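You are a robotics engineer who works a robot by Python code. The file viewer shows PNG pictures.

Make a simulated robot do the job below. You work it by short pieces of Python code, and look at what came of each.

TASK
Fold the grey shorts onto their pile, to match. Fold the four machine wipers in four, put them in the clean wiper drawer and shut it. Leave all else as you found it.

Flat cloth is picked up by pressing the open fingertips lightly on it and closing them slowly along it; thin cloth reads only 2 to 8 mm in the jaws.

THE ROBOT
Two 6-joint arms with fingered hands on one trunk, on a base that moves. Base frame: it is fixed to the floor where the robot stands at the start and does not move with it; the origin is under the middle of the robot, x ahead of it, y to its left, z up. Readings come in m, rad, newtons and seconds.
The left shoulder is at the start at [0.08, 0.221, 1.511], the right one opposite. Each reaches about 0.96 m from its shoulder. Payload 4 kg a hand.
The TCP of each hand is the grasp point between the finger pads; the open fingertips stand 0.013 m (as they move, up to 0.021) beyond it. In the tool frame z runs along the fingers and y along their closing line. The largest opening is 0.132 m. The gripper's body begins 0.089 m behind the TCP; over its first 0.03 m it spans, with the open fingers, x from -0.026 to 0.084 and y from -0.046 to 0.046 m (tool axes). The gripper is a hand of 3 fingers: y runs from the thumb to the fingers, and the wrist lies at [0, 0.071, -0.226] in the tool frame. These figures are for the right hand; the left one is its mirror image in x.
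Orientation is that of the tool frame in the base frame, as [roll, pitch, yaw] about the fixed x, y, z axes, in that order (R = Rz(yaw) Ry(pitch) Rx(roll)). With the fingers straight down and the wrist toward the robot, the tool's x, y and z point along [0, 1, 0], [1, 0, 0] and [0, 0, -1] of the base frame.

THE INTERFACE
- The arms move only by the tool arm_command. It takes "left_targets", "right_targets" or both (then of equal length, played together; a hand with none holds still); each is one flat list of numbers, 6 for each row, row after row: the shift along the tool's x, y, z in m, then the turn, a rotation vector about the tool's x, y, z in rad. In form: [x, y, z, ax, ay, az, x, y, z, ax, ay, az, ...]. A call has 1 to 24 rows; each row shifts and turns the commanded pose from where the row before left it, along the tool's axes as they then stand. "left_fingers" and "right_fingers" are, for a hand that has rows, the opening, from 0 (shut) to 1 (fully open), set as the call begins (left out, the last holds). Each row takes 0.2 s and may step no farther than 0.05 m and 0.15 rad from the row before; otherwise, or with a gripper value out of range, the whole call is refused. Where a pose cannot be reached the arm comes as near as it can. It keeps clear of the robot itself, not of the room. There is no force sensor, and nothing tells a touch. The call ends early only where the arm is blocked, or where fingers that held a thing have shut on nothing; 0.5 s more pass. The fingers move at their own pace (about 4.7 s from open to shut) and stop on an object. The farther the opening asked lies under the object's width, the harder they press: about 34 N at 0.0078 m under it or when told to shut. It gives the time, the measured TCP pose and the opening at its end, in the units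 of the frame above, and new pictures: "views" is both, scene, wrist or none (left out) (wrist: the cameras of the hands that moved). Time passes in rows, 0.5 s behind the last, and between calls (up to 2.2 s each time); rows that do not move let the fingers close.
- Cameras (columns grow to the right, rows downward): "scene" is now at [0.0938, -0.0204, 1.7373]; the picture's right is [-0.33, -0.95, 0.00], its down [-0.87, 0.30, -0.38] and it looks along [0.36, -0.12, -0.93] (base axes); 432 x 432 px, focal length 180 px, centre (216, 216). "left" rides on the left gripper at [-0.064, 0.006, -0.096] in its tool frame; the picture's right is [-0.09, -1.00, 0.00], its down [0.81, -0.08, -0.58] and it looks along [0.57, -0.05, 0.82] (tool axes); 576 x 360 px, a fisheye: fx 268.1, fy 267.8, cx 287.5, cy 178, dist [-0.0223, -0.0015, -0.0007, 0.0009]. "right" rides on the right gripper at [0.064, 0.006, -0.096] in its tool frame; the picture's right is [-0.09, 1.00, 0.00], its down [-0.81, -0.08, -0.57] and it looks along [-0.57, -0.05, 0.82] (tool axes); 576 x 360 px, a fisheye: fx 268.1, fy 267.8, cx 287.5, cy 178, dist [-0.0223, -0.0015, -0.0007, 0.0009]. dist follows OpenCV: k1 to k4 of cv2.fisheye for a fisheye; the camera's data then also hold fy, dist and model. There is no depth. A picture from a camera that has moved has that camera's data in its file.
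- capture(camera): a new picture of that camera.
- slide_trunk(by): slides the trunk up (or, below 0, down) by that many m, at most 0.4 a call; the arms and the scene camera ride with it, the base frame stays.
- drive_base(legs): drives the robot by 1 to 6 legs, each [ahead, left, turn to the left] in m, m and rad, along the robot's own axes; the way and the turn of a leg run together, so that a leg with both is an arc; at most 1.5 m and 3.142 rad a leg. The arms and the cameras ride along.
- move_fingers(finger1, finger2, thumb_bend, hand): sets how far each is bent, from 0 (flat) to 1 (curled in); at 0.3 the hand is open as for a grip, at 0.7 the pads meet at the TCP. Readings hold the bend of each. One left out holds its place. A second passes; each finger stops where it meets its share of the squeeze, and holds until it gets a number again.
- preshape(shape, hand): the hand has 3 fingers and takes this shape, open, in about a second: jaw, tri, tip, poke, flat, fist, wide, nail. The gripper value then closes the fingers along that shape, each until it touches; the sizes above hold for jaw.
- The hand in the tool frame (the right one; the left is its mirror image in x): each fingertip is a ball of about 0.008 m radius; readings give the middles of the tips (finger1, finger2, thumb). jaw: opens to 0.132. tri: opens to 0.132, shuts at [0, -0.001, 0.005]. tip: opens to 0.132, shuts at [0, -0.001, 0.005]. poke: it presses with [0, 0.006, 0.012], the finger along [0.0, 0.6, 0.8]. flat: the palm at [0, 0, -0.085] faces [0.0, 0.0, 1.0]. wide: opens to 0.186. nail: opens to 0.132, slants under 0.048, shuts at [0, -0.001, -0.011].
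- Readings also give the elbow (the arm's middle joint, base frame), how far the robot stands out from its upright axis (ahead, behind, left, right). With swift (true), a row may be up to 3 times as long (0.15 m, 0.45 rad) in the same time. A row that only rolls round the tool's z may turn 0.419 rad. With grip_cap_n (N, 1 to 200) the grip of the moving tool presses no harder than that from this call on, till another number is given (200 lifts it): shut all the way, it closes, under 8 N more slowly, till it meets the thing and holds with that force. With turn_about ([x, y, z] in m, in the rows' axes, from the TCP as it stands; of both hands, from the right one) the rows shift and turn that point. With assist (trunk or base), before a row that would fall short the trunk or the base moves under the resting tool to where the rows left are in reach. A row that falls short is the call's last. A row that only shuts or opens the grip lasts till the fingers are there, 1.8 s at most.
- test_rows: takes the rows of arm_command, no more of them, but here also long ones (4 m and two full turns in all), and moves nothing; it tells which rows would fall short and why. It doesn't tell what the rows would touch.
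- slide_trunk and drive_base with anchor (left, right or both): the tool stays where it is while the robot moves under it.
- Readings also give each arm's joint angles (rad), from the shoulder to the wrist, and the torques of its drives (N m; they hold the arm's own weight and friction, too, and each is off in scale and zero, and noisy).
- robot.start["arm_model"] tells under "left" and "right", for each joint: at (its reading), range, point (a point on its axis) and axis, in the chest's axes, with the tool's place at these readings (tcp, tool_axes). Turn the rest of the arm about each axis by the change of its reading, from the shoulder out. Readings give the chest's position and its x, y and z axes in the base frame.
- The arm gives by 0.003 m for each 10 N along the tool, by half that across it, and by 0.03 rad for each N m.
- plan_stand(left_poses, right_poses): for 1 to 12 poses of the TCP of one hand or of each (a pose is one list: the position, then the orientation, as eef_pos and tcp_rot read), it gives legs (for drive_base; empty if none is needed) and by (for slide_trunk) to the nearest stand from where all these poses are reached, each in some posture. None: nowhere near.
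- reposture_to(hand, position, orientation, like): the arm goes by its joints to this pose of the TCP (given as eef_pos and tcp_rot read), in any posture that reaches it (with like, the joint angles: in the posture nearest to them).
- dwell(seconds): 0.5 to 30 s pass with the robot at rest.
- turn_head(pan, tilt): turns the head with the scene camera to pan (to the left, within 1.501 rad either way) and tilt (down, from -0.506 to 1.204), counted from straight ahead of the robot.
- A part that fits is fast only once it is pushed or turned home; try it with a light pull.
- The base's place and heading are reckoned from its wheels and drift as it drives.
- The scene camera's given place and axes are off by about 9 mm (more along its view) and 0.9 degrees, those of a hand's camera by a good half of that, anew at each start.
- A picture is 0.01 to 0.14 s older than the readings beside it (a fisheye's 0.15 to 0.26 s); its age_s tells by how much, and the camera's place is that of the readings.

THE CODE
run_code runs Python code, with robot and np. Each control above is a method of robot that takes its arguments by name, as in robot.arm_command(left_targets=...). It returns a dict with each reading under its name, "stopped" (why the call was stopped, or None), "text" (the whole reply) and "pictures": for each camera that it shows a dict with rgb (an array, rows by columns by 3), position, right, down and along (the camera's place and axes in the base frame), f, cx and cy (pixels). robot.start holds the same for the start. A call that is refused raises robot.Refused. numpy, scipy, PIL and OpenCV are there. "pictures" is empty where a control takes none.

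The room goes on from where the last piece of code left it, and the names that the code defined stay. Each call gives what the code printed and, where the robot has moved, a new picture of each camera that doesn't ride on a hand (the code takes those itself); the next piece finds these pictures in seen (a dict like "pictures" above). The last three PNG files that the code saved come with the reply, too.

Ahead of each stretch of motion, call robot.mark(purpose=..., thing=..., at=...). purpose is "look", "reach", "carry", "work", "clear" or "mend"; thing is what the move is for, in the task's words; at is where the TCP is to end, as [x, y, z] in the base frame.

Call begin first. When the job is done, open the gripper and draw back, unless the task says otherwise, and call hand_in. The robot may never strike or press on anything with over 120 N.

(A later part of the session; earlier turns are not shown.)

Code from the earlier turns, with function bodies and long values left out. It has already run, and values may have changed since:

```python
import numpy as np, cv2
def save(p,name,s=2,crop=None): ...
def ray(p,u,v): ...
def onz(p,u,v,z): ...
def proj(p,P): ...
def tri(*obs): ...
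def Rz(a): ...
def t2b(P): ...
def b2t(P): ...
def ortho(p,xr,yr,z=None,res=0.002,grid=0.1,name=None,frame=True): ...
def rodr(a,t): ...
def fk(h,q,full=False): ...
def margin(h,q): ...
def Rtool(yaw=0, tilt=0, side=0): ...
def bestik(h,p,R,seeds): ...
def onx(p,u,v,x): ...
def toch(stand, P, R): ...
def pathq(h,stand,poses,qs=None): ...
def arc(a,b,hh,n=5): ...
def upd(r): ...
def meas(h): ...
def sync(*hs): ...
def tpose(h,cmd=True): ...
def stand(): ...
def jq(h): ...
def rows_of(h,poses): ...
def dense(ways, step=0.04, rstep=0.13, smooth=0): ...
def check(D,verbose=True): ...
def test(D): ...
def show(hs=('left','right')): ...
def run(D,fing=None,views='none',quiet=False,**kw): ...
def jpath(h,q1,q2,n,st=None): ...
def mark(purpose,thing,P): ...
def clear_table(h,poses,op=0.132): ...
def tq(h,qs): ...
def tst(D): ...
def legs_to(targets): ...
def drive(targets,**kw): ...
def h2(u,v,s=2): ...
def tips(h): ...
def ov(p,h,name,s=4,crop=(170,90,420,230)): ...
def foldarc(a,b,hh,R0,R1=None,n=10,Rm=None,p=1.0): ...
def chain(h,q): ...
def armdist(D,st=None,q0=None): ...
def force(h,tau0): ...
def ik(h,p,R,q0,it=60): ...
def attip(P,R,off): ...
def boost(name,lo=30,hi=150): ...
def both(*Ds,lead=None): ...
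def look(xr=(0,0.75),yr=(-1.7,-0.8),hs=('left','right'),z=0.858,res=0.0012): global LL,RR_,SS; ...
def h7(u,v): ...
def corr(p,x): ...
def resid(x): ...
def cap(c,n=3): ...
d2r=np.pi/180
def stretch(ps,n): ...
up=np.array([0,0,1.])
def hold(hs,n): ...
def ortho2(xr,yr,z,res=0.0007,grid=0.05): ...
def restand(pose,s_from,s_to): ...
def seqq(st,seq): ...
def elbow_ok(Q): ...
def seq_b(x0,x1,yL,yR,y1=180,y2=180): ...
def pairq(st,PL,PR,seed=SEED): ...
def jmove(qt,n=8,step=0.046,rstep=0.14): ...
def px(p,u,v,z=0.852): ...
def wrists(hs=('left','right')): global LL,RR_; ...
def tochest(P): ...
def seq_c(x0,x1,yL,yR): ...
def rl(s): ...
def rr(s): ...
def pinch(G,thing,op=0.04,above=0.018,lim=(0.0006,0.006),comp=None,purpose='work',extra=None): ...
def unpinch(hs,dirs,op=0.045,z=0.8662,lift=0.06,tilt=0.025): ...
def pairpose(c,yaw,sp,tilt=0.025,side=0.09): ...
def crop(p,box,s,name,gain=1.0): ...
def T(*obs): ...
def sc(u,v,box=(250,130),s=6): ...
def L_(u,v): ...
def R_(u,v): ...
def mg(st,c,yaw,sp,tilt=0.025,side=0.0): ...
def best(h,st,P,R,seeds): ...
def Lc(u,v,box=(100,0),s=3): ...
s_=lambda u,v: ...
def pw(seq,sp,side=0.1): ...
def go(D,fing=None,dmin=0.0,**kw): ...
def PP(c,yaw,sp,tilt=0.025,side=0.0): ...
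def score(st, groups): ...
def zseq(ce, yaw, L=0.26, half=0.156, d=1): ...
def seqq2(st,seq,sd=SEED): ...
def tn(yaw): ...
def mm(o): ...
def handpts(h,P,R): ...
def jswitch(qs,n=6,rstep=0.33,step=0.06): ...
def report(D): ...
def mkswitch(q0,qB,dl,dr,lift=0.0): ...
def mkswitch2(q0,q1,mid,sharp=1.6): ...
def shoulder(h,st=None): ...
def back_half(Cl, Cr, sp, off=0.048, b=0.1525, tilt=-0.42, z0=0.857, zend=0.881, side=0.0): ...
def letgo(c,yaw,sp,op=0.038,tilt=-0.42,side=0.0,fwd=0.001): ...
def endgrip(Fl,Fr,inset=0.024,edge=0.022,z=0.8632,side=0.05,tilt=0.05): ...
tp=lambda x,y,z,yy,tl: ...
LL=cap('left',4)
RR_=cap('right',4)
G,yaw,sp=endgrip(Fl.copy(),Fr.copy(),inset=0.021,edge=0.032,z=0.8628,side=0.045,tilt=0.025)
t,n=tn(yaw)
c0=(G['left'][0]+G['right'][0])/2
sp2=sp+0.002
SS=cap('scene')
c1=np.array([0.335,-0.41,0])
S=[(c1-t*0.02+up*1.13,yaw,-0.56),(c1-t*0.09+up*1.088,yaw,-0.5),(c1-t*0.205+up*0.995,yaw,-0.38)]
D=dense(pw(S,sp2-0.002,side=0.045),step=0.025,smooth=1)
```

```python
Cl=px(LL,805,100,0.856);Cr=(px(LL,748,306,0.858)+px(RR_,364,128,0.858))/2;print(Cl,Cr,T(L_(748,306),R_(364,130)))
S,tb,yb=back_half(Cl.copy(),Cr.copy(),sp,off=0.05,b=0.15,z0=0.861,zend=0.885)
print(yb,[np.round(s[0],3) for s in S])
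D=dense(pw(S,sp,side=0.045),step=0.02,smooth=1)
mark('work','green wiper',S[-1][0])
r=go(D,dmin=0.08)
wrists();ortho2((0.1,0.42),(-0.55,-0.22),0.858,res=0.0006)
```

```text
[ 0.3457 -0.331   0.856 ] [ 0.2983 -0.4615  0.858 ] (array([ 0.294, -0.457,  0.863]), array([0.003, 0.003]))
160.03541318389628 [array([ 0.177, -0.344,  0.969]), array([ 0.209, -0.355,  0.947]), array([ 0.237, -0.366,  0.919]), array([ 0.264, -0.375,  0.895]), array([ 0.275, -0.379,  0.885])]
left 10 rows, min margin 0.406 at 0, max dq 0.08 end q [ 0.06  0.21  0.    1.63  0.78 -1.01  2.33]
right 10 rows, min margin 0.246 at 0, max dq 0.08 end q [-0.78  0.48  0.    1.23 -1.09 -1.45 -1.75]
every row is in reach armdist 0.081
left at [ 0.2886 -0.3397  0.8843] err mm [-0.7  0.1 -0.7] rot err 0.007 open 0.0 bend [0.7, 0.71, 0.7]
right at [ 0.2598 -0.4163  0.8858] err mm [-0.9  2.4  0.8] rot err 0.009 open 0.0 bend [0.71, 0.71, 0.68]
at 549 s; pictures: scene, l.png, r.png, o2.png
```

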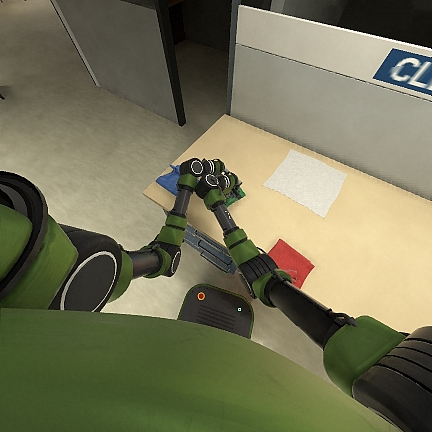

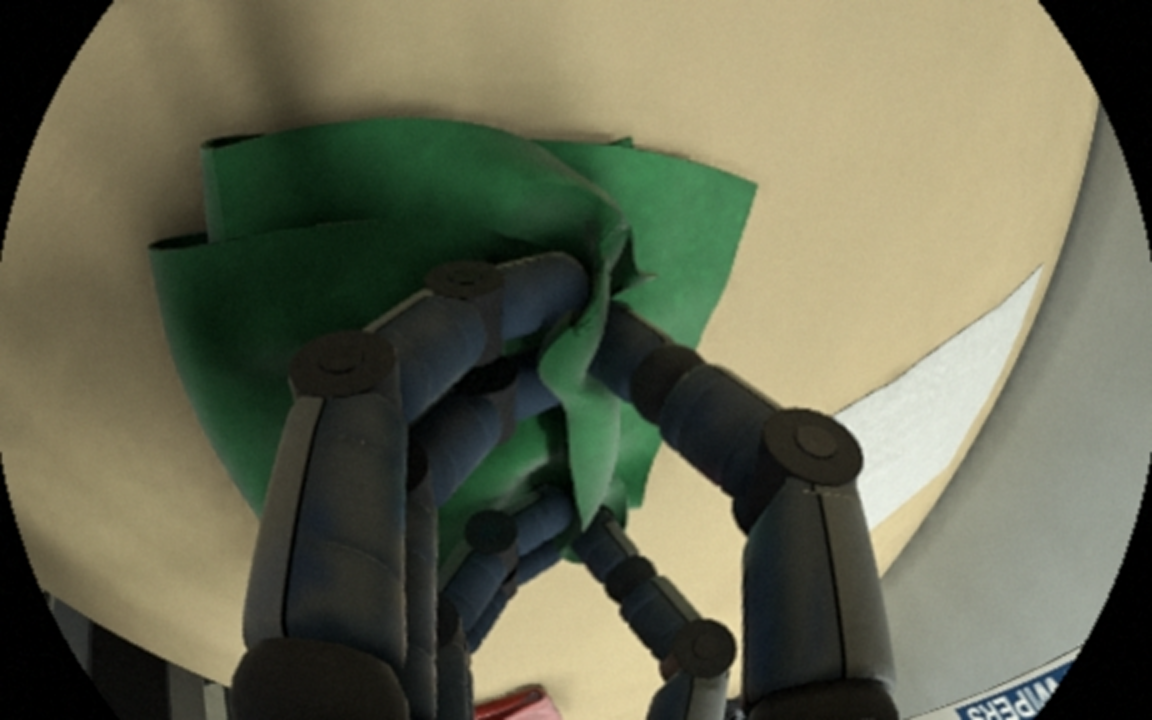

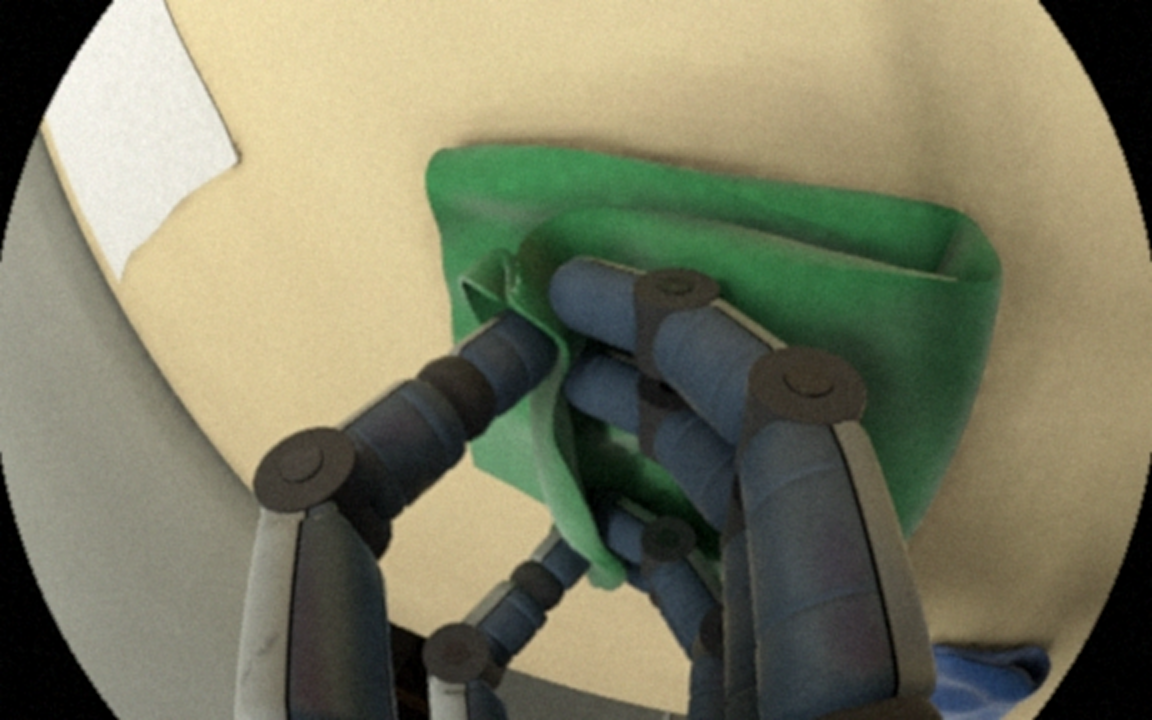

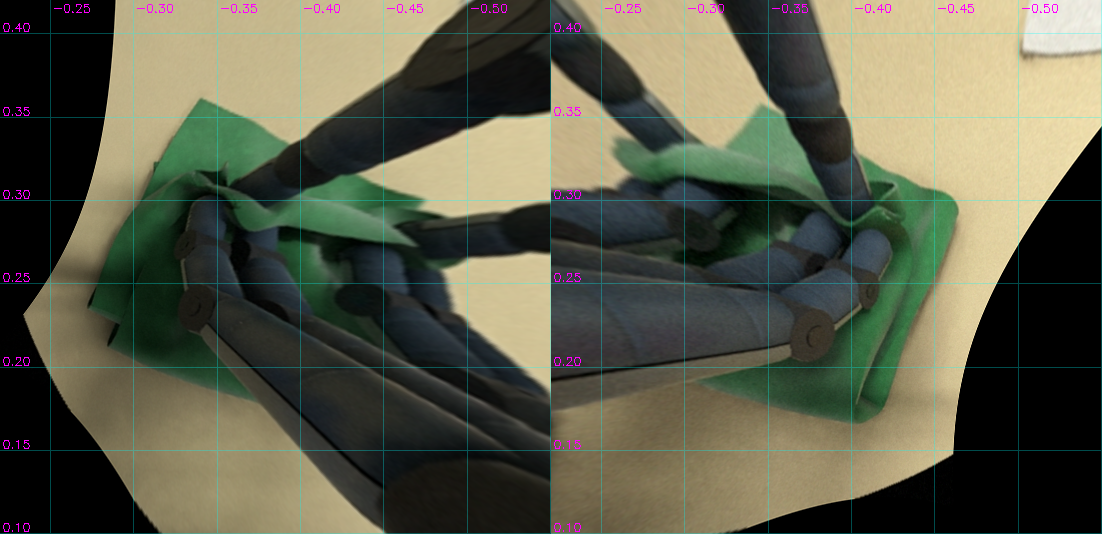

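```python
tb,nb=tn(yb)
c=S[-1][0]-nb*0.007+tb*0.003-up*0.002
r=go(dense(pw([(c,yb,-0.42)],sp,side=0.045),step=0.005),dmin=0.078)
mark('clear','green wiper',c+up*0.085)
if not r.get('bad'): r=letgo(c,yb,sp,op=0.038,tilt=-0.42,side=0.045,fwd=0.002)
wrists();ortho2((0.1,0.42),(-0.55,-0.22),0.858,res=0.0006)
```

```text
left 2 rows, min margin 0.661 at 1, max dq 0.02 end q [ 0.05  0.2   0.    1.63  0.77 -1.    2.34]
right 2 rows, min margin 0.559 at 0, max dq 0.02 end q [-0.77  0.46  0.    1.26 -1.09 -1.45 -1.75]
every row is in reach armdist 0.083
left at [ 0.2893 -0.3468  0.8832] err mm [-0.5  0.6  0.2] rot err 0.007 open 0.0 bend [0.7, 0.71, 0.7]
right at [ 0.2608 -0.4238  0.8836] err mm [-0.3  2.5  0.6] rot err 0.011 open 0.0 bend [0.71, 0.71, 0.68]
left 9 rows, min margin 0.494 at 8, max dq 0.08 end q [ 0.08  0.22  0.    1.86  0.71 -1.2   2.51]
right 9 rows, min margin 0.421 at 8, max dq 0.06 end q [-0.81  0.49  0.    1.46 -1.09 -1.59 -1.94]
every row is in reach armdist 0.084
left at [ 0.2704 -0.3398  0.9679] err mm [-0.5  0.8 -0.1] rot err 0.007 open 0.0384 bend [0.59, 0.58, 0.59]
right at [ 0.2417 -0.419   0.9679] err mm [-0.6  0.4 -0.1] rot err 0.008 open 0.0388 bend [0.59, 0.58, 0.59]
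at 553 s; pictures: scene, l.png, r.png, o2.png
```

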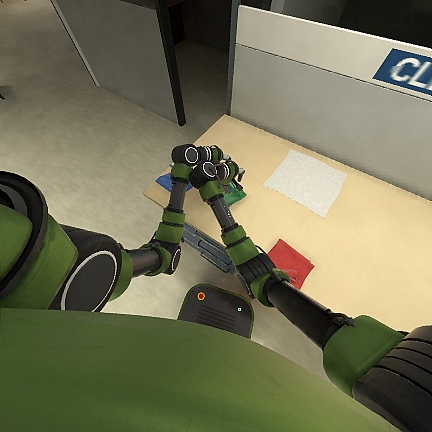

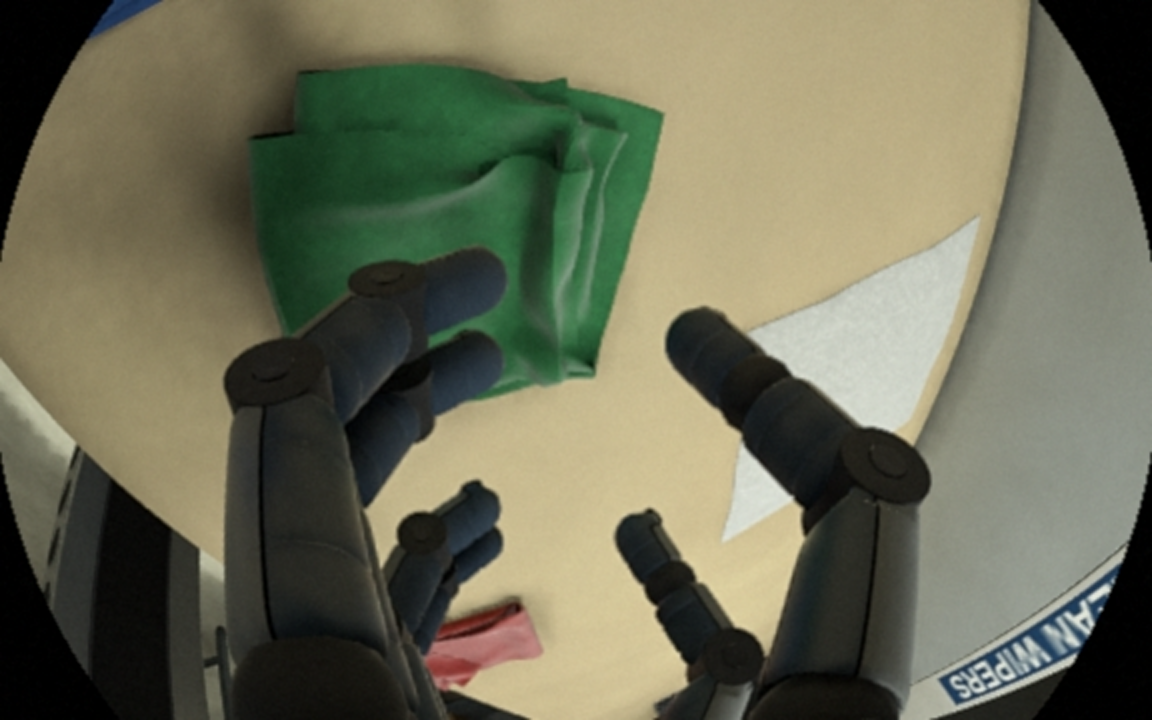

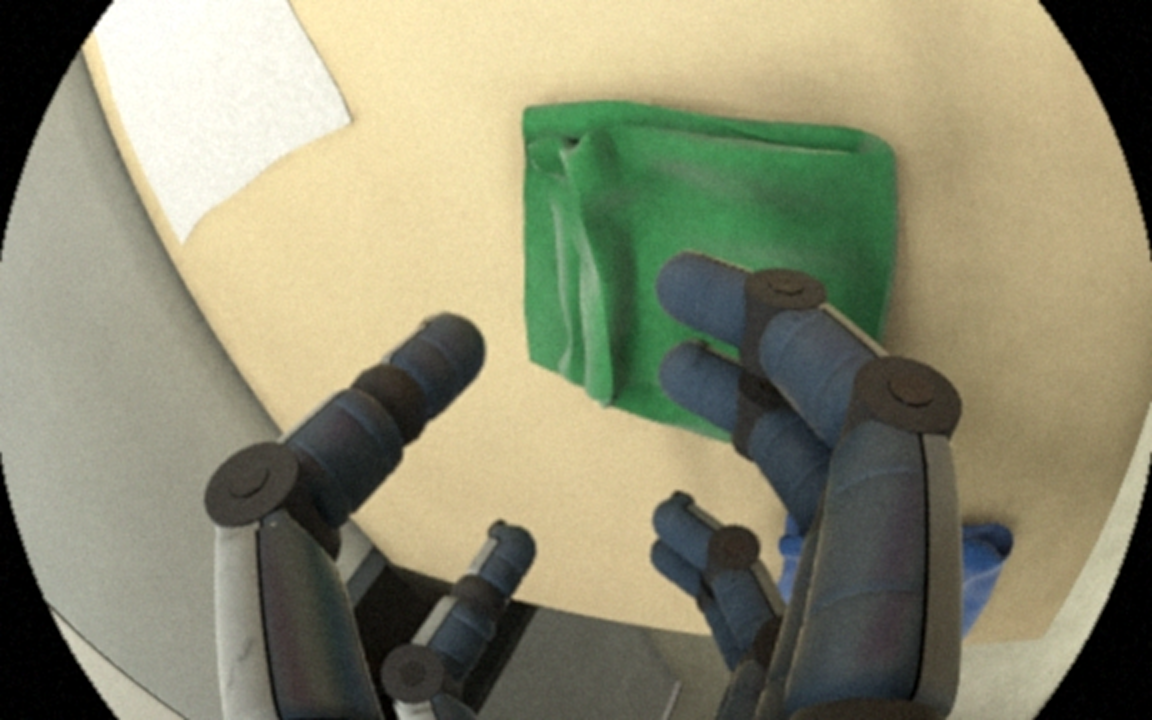

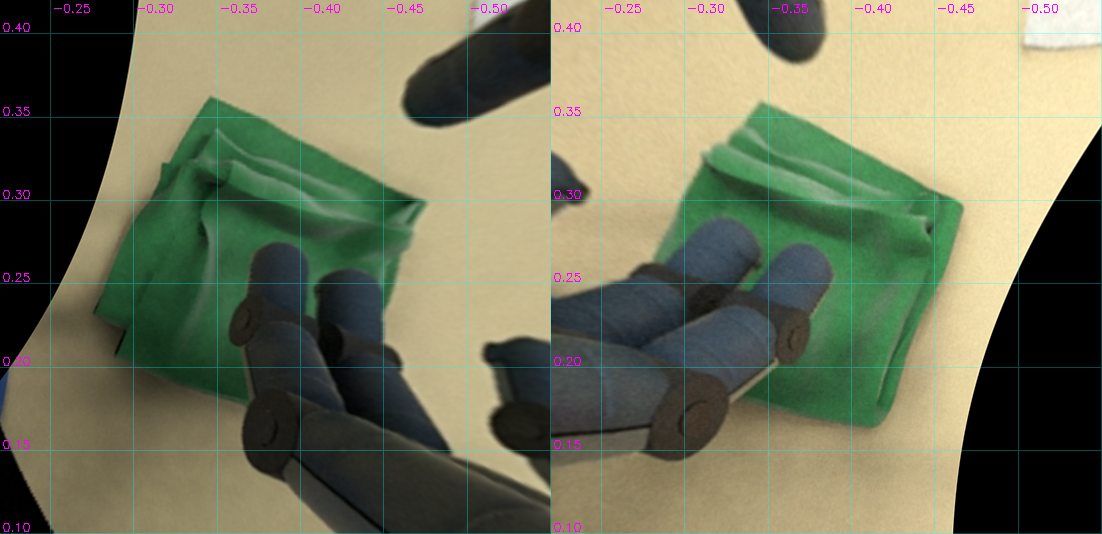

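```python
def lay_seq(c1,yaw,sp,zt=1.15,side=0.0,drag=0.21):
    t,n=tn(yaw);c1=np.array([c1[0],c1[1],0.])
    return [PP(c1+up*(zt+0.045),yaw,sp,-0.6,side),PP(c1-t*0.09+up*(zt-0.045),yaw,sp,-0.5,side),PP(c1-t*drag+up*0.995,yaw,sp,-0.38,side),PP(c1-t*0.065+up*0.882,yaw,sp,-0.42,side)]
def sc(o):
    if any(x is None for x in o): return -1
    return min(min(x[0] for x in o),min(x[1] for x in o)*0.4)
import time as _t;t0_=_t.time()
for st in [(-0.15,-0.95,0.2,1.365),(-0.15,-0.95,0.0,1.365),(-0.15,-1.0,0.1,1.365),(-0.12,-0.95,0.1,1.365)]:
    print(st,'pinch',seqq2(st,[PP([0.54,-0.725,0.862],179,0.27)]))
    for Y in (115,125,135):
        b_=[]
        for x in (0.36,0.44):
            for y in (-1.0,-1.1,-1.2):
                o=seqq2(st,lay_seq((x,y),Y,0.27));b_.append((round(sc(o),2),x,y))
        print('  ',Y,sorted(b_)[::-1][:3])
print(_t.time()-t0_)
```

```text
(-0.15, -0.95, 0.2, 1.365) pinch [(0.13, 0.99, 0.26)]
   115 [(-1, 0.44, -1.0), (-1, 0.44, -1.1), (-1, 0.44, -1.2)]
   125 [(-1, 0.44, -1.0), (-1, 0.44, -1.1), (-1, 0.44, -1.2)]
   135 [(-1, 0.44, -1.0), (-1, 0.44, -1.1), (-1, 0.44, -1.2)]
(-0.15, -0.95, 0.0, 1.365) pinch [(0.15, 0.85, 0.26)]
   115 [(-1, 0.44, -1.0), (-1, 0.44, -1.1), (-1, 0.44, -1.2)]
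   125 [(0.01, 0.44, -1.2), (-1, 0.44, -1.0), (-1, 0.44, -1.1)]
   135 [(0.0, 0.44, -1.1), (-1, 0.44, -1.0), (-1, 0.44, -1.2)]
(-0.15, -1.0, 0.1, 1.365) pinch [(0.24, 0.83, 0.26)]
   115 [(-1, 0.44, -1.0), (-1, 0.44, -1.1), (-1, 0.44, -1.2)]
   125 [(-1, 0.44, -1.0), (-1, 0.44, -1.1), (-1, 0.44, -1.2)]
   135 [(-1, 0.44, -1.0), (-1, 0.44, -1.1), (-1, 0.44, -1.2)]
(-0.12, -0.95, 0.1, 1.365) pinch [(0.14, 1.17, 0.26)]
   115 [(-1, 0.44, -1.0), (-1, 0.44, -1.1), (-1, 0.44, -1.2)]
   125 [(-1, 0.44, -1.0), (-1, 0.44, -1.1), (-1, 0.44, -1.2)]
   135 [(-1, 0.44, -1.0), (-1, 0.44, -1.1), (-1, 0.44, -1.2)]
4.831382513046265
at 553 s; pictures: none, as the robot has not moved
```

```python
st=(-0.15,-0.95,0.0,1.365)
for Y in (125,135,150,165):
    print(Y,seqq2(st,lay_seq((0.44,-1.1),Y,0.27)))
print('branch B lay 1 not needed; lay 1 on A then pinch 2 on B')
for st in [(-0.15,-1.0,0.1,1.365),(-0.15,-1.0,0.3,1.365),(-0.15,-1.05,0.2,1.365)]:
    for c1 in [(0.48,-0.72),(0.48,-0.85),(0.45,-0.95)]:
        for Y in (165,175):
            print(st,c1,Y,seqq2(st,lay_seq(c1,Y,0.27)))
```

```text
125 [(0.15, 1.69, 0.24), (0.08, 1.87, 0.23), None, (0.33, 1.43, 0.2)]
135 [(0.08, 1.84, 0.26), (0.06, 2.04, 0.25), (0.0, 2.18, 0.22), (0.46, 1.59, 0.23)]
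150 [None, None, None, (0.09, 1.77, 0.27)]
165 [None, None, None, None]
branch B lay 1 not needed; lay 1 on A then pinch 2 on B
(-0.15, -1.0, 0.1, 1.365) (0.48, -0.72) 165 [(0.29, 1.76, 0.24), (0.35, 1.82, 0.22), (0.22, 1.77, 0.16), (0.63, 1.44, 0.19)]
(-0.15, -1.0, 0.1, 1.365) (0.48, -0.72) 175 [(0.15, 1.82, 0.26), (0.25, 1.94, 0.25), (0.27, 1.97, 0.2), (0.59, 1.54, 0.22)]
(-0.15, -1.0, 0.1, 1.365) (0.48, -0.85) 165 [(0.11, 2.04, 0.26), (0.2, 2.19, 0.25), (0.23, 2.17, 0.22), (0.52, 1.78, 0.23)]
(-0.15, -1.0, 0.1, 1.365) (0.48, -0.85) 175 [None, (0.04, 2.27, 0.26), (0.09, 2.32, 0.25), (0.25, 1.85, 0.26)]
(-0.15, -1.0, 0.1, 1.365) (0.45, -0.95) 165 [None, (0.04, 2.37, 0.26), (0.07, 2.45, 0.25), (0.24, 1.92, 0.26)]
(-0.15, -1.0, 0.1, 1.365) (0.45, -0.95) 175 [None, None, None, None]
(-0.15, -1.0, 0.3, 1.365) (0.48, -0.72) 165 [(0.31, 1.72, 0.24), (0.29, 1.9, 0.22), (0.15, 1.9, 0.19), (0.57, 1.46, 0.2)]
(-0.15, -1.0, 0.3, 1.365) (0.48, -0.72) 175 [(0.16, 1.87, 0.26), (0.23, 2.06, 0.25), (0.3, 2.09, 0.22), (0.55, 1.62, 0.23)]
(-0.15, -1.0, 0.3, 1.365) (0.48, -0.85) 165 [(0.13, 1.88, 0.26), (0.2, 2.08, 0.25), (0.18, 2.23, 0.23), (0.5, 1.64, 0.24)]
(-0.15, -1.0, 0.3, 1.365) (0.48, -0.85) 175 [None, (0.03, 2.21, 0.27), (0.14, 2.37, 0.26), (0.21, 1.76, 0.26)]
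(-0.15, -1.0, 0.3, 1.365) (0.45, -0.95) 165 [None, None, (0.02, 2.39, 0.26), (0.22, 1.78, 0.26)]
(-0.15, -1.0, 0.3, 1.365) (0.45, -0.95) 175 [None, None, None, None]
(-0.15, -1.05, 0.2, 1.365) (0.48, -0.72) 165 [(0.37, 1.68, 0.23), (0.32, 1.72, 0.21), (0.19, 1.65, 0.16), (0.58, 1.35, 0.18)]
(-0.15, -1.05, 0.2, 1.365) (0.48, -0.72) 175 [(0.23, 1.76, 0.25), (0.31, 1.86, 0.24), (0.33, 1.87, 0.2), (0.67, 1.46, 0.21)]
(-0.15, -1.05, 0.2, 1.365) (0.48, -0.85) 165 [(0.19, 1.92, 0.25), (0.27, 2.1, 0.24), (0.19, 2.09, 0.21), (0.62, 1.66, 0.22)]
(-0.15, -1.05, 0.2, 1.365) (0.48, -0.85) 175 [(0.05, 2.05, 0.26), (0.11, 2.23, 0.26), (0.19, 2.25, 0.24), (0.37, 1.79, 0.25)]
(-0.15, -1.05, 0.2, 1.365) (0.45, -0.95) 165 [(0.04, 2.1, 0.26), (0.12, 2.28, 0.26), (0.15, 2.38, 0.24), (0.38, 1.84, 0.25)]
(-0.15, -1.05, 0.2, 1.365) (0.45, -0.95) 175 [None, None, (0.04, 2.52, 0.26), (0.06, 1.93, 0.27)]
at 553 s; pictures: none, as the robot has not moved
```

```python
Pp=np.array([0.432,-0.738,0.8622]);dv=np.array([-0.155,-0.085,0]);Rp=Rtool(160*d2r,0.025)
Da=dense({'right':[(np.array([0.40,-0.68,0.94]),Rtool(160*d2r,-0.1)),(Pp+up*0.018,Rp)]},step=0.045,smooth=1)
print(tst({'right':Da['right']+[(Pp,Rp),(Pp+dv,Rp)]}))
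mark('reach','white wiper',Pp)
check(Da);r=run(Da,quiet=True)
if not r.get('bad'):
    r=run(dense({'right':[(Pp,Rp)]},step=0.006))
    e=(tpose('right',False)[0]-tpose('right')[0])[2]
    if not r.get('bad') and 0.0006<e<0.005:
        mark('work','white wiper',Pp+dv)
        D=dense({'right':[(Pp+dv*0.1,Rp),(Pp+dv*0.9,Rp),(Pp+dv,Rp)]},step=[0.01,0.022,0.01]);check(D);r=run(D)
look((-0.05,0.8),(-1.3,-0.25),res=0.0012,hs=('right',))
```

```text
every row is in reach
right 9 rows, min margin 0.449 at 0, max dq 0.13 end q [ 0.02  0.49  0.    1.35 -0.38 -1.28 -2.54]
right at [ 0.4331 -0.7381  0.8653] err mm [ 1.1 -0.1  3.1] rot err 0.008 open 0.0388 bend [0.59, 0.58, 0.59]
right 11 rows, min margin 0.317 at 10, max dq 0.08 end q [ 0.14  0.03  0.    1.93 -0.3  -1.36 -2.69]
right at [ 0.2791 -0.8224  0.8653] err mm [2.1 0.6 3.1] rot err 0.012 open 0.0388 bend [0.59, 0.58, 0.59]
at 560 s; pictures: scene, r.png, o.png
```

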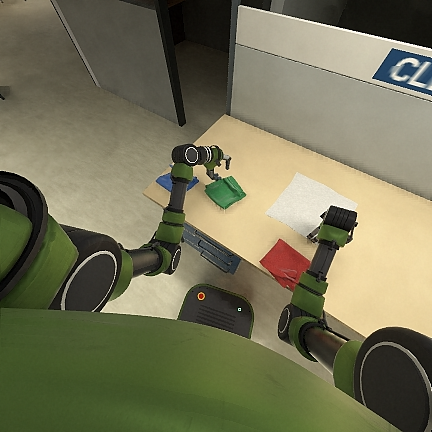

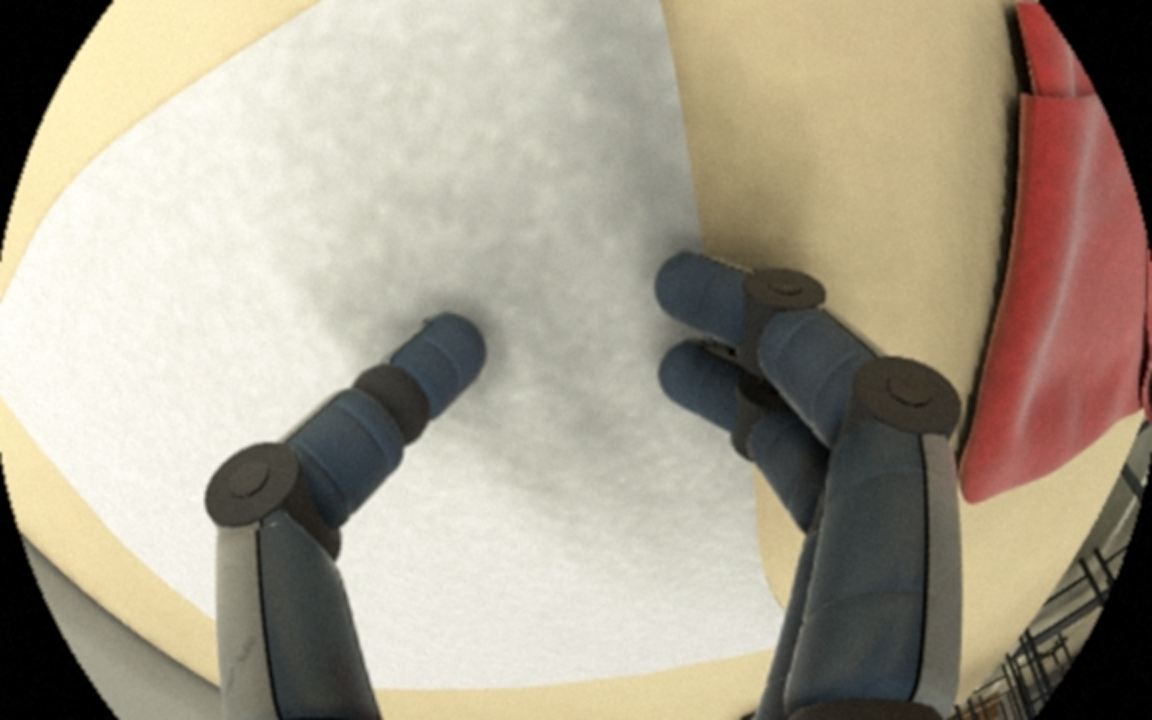

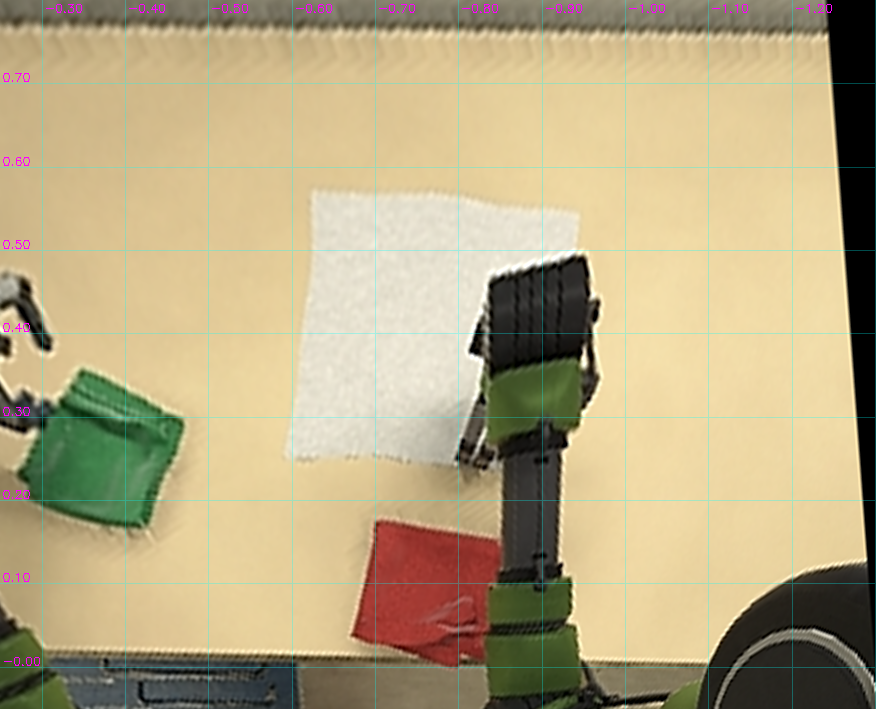

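```python
stN=(-0.15,-1.06,0.17,1.365)
print(seqq2(stN,[PP([0.54,-0.783,0.862],175,0.27)]+lay_seq((0.48,-0.765),170,0.27)))
P,R=tpose('right')
mark('clear','white wiper',P+up*0.1)
r=go(dense({'right':[(P+up*0.015,R),(P+up*0.10+[0.05,0.05,0],Rtool(172*d2r,-0.05))]},step=[0.015,0.04]) | {},dmin=-1) if False else None
D=dense({'right':[(P+up*0.015,R),(P+up*0.10+np.array([0.06,0.12,0]),Rtool(176*d2r,-0.05))]},step=[0.015,0.045]);check(D);print(tst(D));r=run(D)
mark('reach','white wiper',[0.55,-0.648,0.95])
r=drive([(-0.29,-0.95,0.22),stN[:3]])
print(tpose('left')[0],tpose('right')[0])
SS=cap('scene');ortho(SS,(-0.05,0.8),(-1.3,-0.25),res=0.0012,name='o.png',z=0.852)
```

```text
[(0.33, 0.87, 0.25), (0.24, 1.81, 0.25), (0.34, 1.89, 0.23), (0.27, 1.87, 0.19), (0.69, 1.5, 0.21)]
right 6 rows, min margin 0.207 at 5, max dq 0.07 end q [-0.08  0.29  0.    1.89 -0.29 -1.49 -2.8 ]
every row is in reach
right at [ 0.3374 -0.7029  0.9633] err mm [0.4 0.1 1.1] rot err 0.005 open 0.0381 bend [0.59, 0.58, 0.59]
stopped None stand [-0.148 -1.065  0.165  1.365]
[ 0.454  -0.8116  0.9688] [ 0.478  -1.1787  0.9633]
at 566 s; pictures: scene, o.png
```

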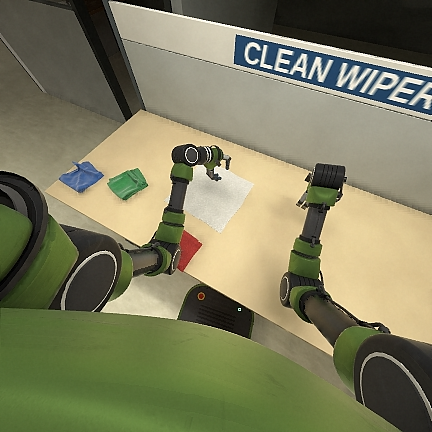

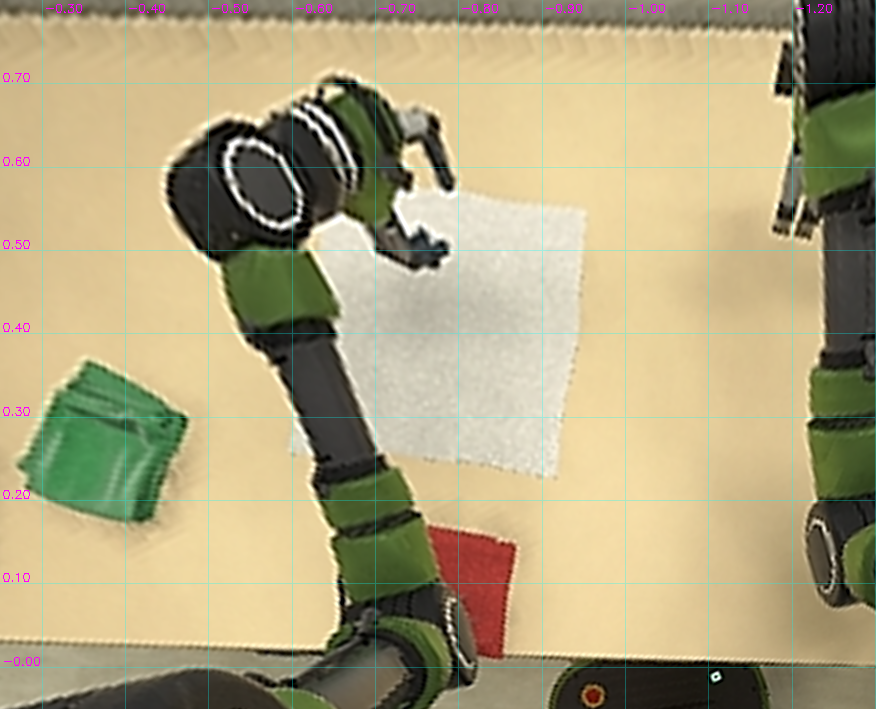

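```python
HL,HR=PP([0.535,-0.79,0.935],175,0.27,0.0,0.0)
D=dense({'left':[HL],'right':[HR]},step=0.045)
mark('reach','white wiper',HL[0])
r=go(D,dmin=0.12)
wrists();ortho2((0.4,0.65),(-1.0,-0.56),0.852,res=0.0007)
```

```text
left 6 rows, min margin 0.269 at 5, max dq 0.18 end q [ 0.14  0.7   0.    1.15  0.27 -1.2   2.73]
right 6 rows, min margin 0.267 at 0, max dq 0.17 end q [-0.46  0.66  0.    1.21 -0.45 -1.34 -2.44]
every row is in reach armdist 0.250
left at [ 0.5476 -0.6549  0.9339] err mm [ 0.8  0.6 -1.1] rot err 0.003 open 0.0384 bend [0.59, 0.58, 0.59]
right at [ 0.524  -0.9249  0.9347] err mm [ 0.8 -0.4 -0.3] rot err 0.003 open 0.0381 bend [0.59, 0.58, 0.59]
at 568 s; pictures: scene, l.png, r.png, o2.png
```

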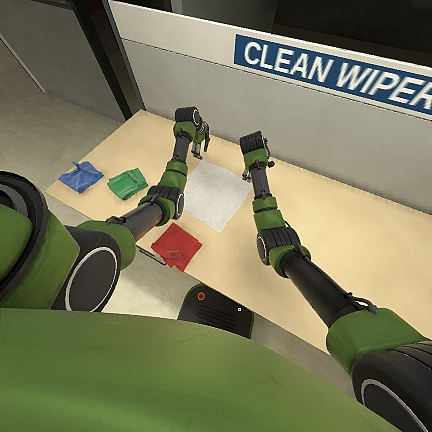

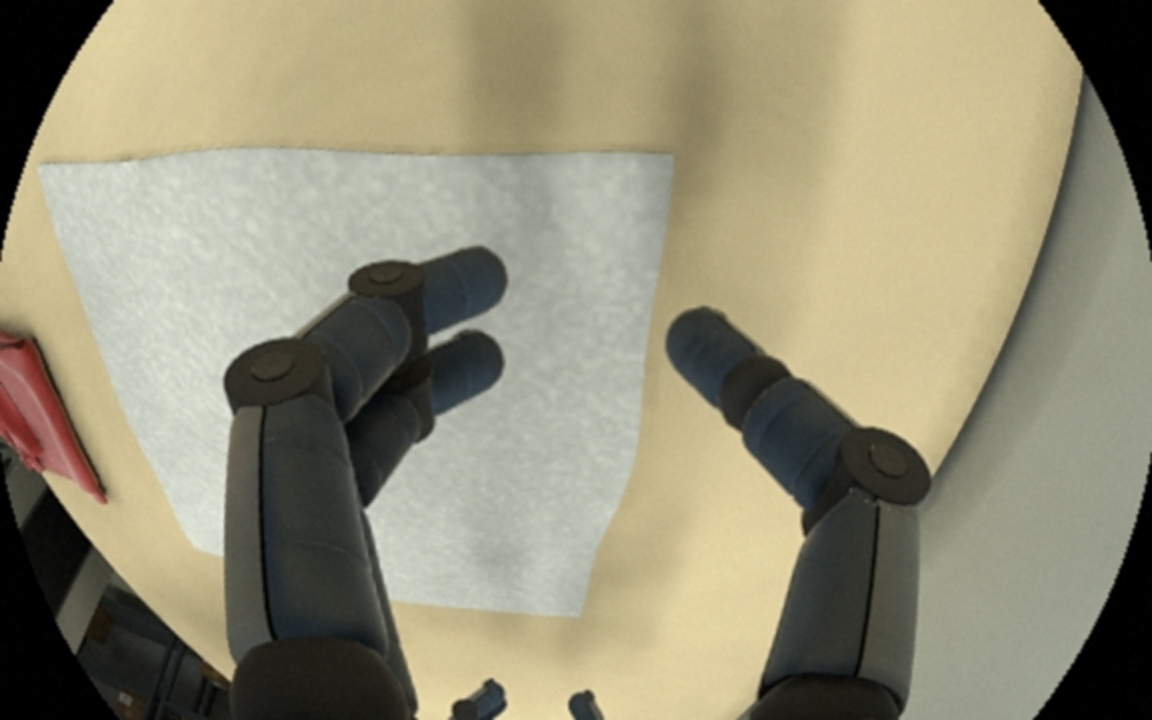

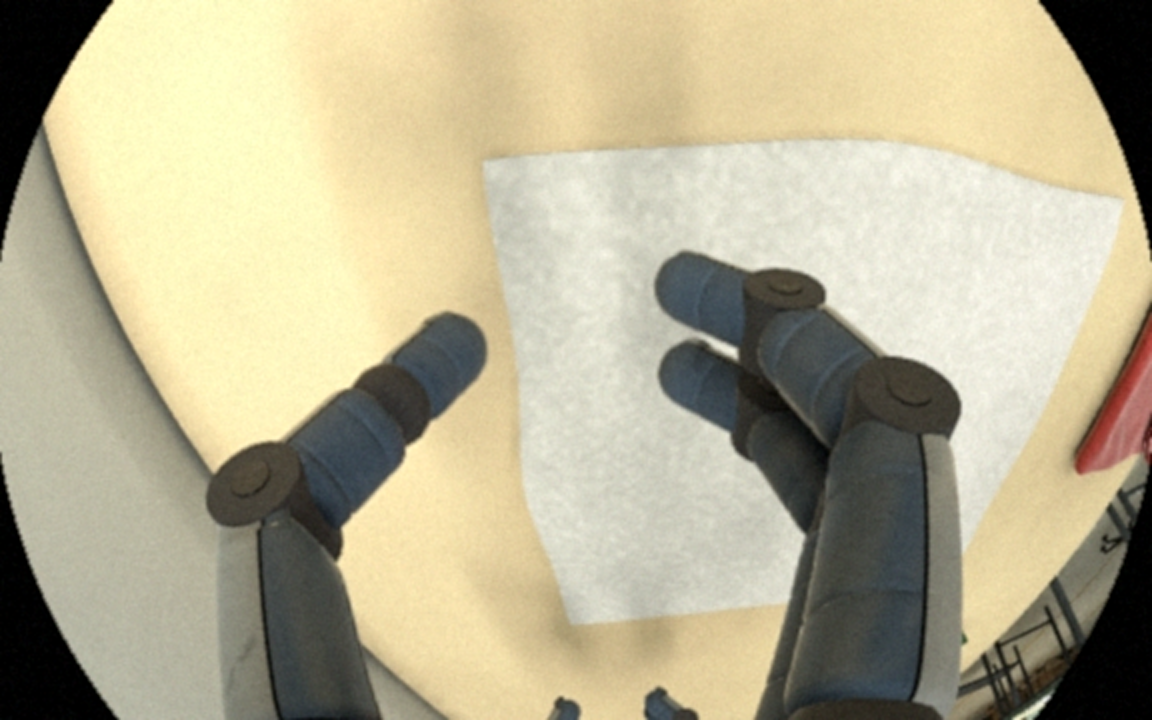

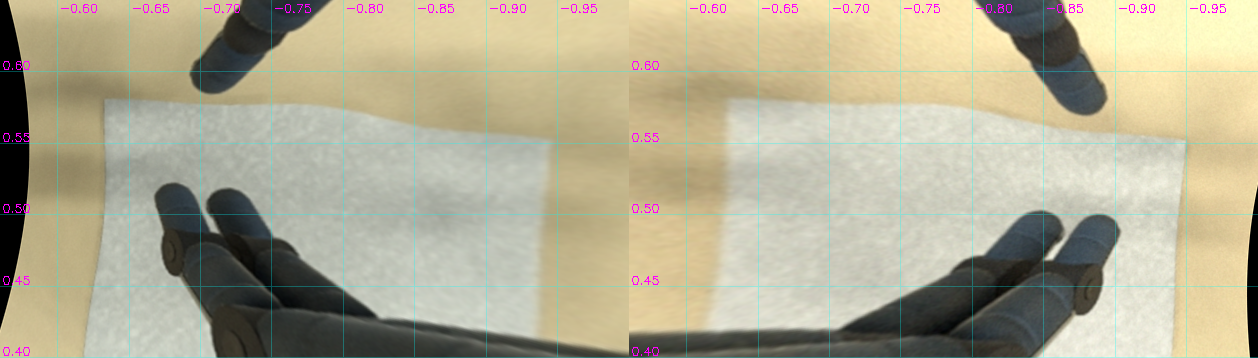

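```python
Fl=px(LL,673,155);Fr=px(RR_,484,162);print(Fl,Fr,np.linalg.norm(Fl-Fr),px(LL,39,165),px(RR_,1123,200))
G,yaw,sp=endgrip(Fl.copy(),Fr.copy(),inset=0.025,edge=0.02,z=0.8622,side=0.0,tilt=0.025)
print(yaw,sp,G['left'][0],G['right'][0])
ok=pinch(G,'white wiper',op=0.038,above=0.016);print(ok)
wrists()
```

```text
[ 0.581 -0.633  0.852] [ 0.5514 -0.949   0.852 ] 0.31738314749072505 [ 0.2742 -0.5993  0.852 ] [ 0.2273 -0.9129  0.852 ]
174.65849255548736 0.26738314749072506 [ 0.5587 -0.656   0.8622] [ 0.5338 -0.9223  0.8622]
left at [ 0.5604 -0.6549  0.8646] err mm [1.7 1.2 2.4] rot err 0.006 open 0.0381 bend [0.59, 0.58, 0.59]
right at [ 0.5347 -0.9222  0.8647] err mm [0.9 0.1 2.5] rot err 0.006 open 0.0384 bend [0.59, 0.58, 0.59]
left at [ 0.5604 -0.6554  0.8641] err mm [1.7 0.6 1.9] rot err 0.002 open 0.0 bend [0.72, 0.73, 0.69]
right at [ 0.5352 -0.9206  0.8645] err mm [1.4 1.7 2.3] rot err 0.006 open 0.0 bend [0.72, 0.72, 0.7]
held? {'left': True, 'right': True}
True
at 574 s; pictures: scene, l.png, r.png
```

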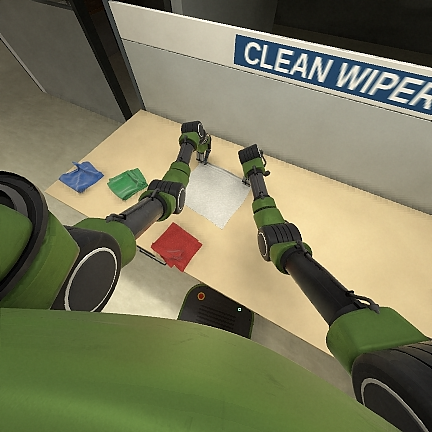

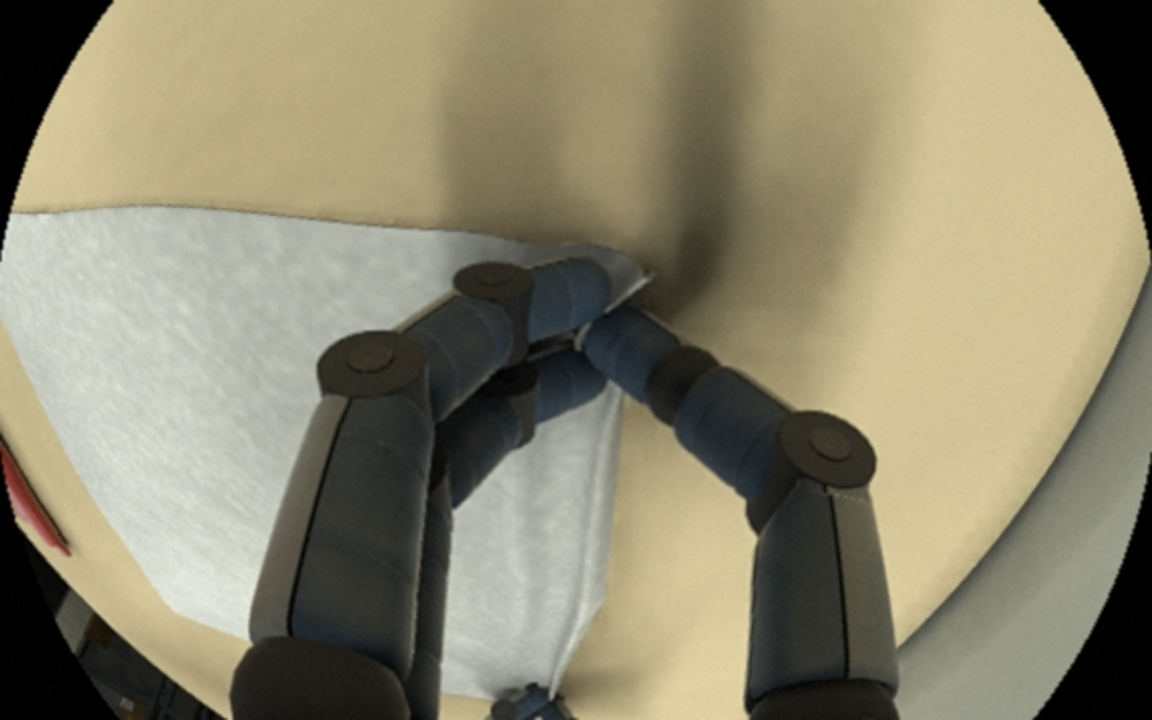

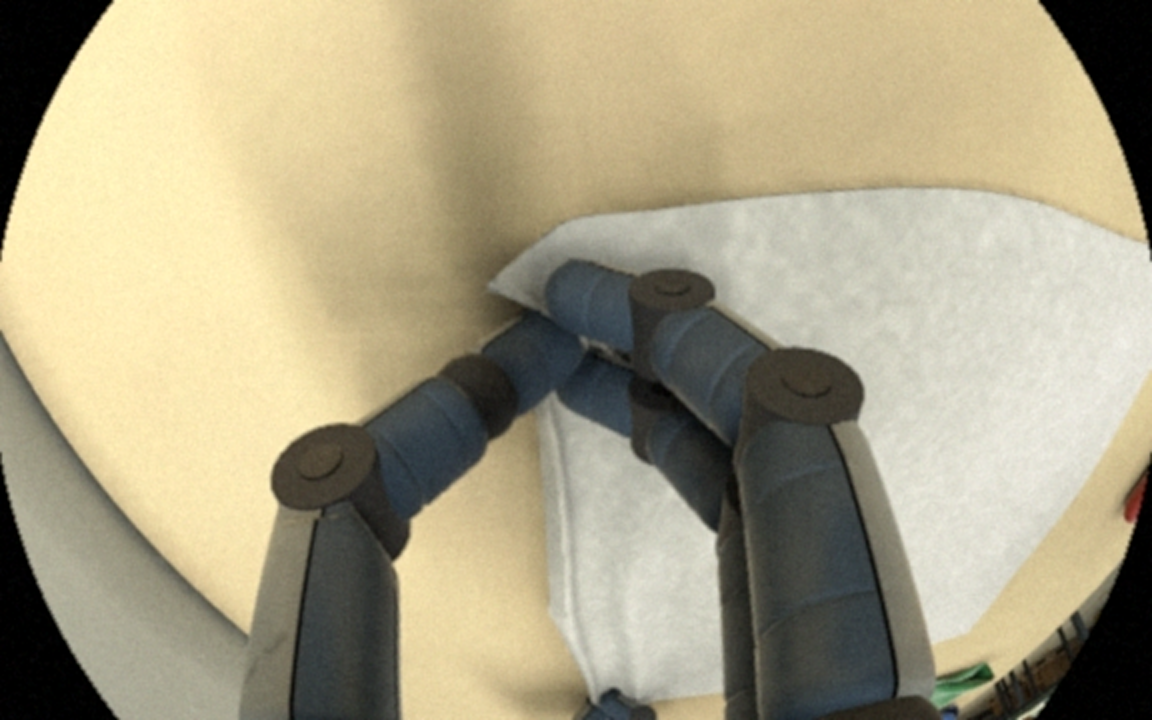

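```python
c0=(G['left'][0]+G['right'][0])/2;t,n=tn(yaw)
S=[(c0+up*0.012,yaw,0.0),(c0+up*0.04-t*0.005,yaw,-0.08)]
D=dense(pw(S,sp-0.002,side=0.0),step=[0.006,0.015])
mark('work','white wiper',[0.48,-0.765,1.2])
r=go(D,dmin=0.12)
wrists()
```

```text
left 5 rows, min margin 0.323 at 4, max dq 0.10 end q [ 0.15  0.65  0.    1.12  0.33 -1.06  2.68]
right 5 rows, min margin 0.641 at 4, max dq 0.08 end q [-0.48  0.63  0.    1.16 -0.53 -1.21 -2.36]
every row is in reach armdist 0.244
left at [ 0.5545 -0.6553  0.9006] err mm [ 0.8  1.2 -1.6] rot err 0.007 open 0.0 bend [0.72, 0.73, 0.72]
right at [ 0.5294 -0.9203  0.9015] err mm [ 0.5  0.5 -0.7] rot err 0.005 open 0.0 bend [0.72, 0.72, 0.7]
at 576 s; pictures: scene, l.png, r.png
```

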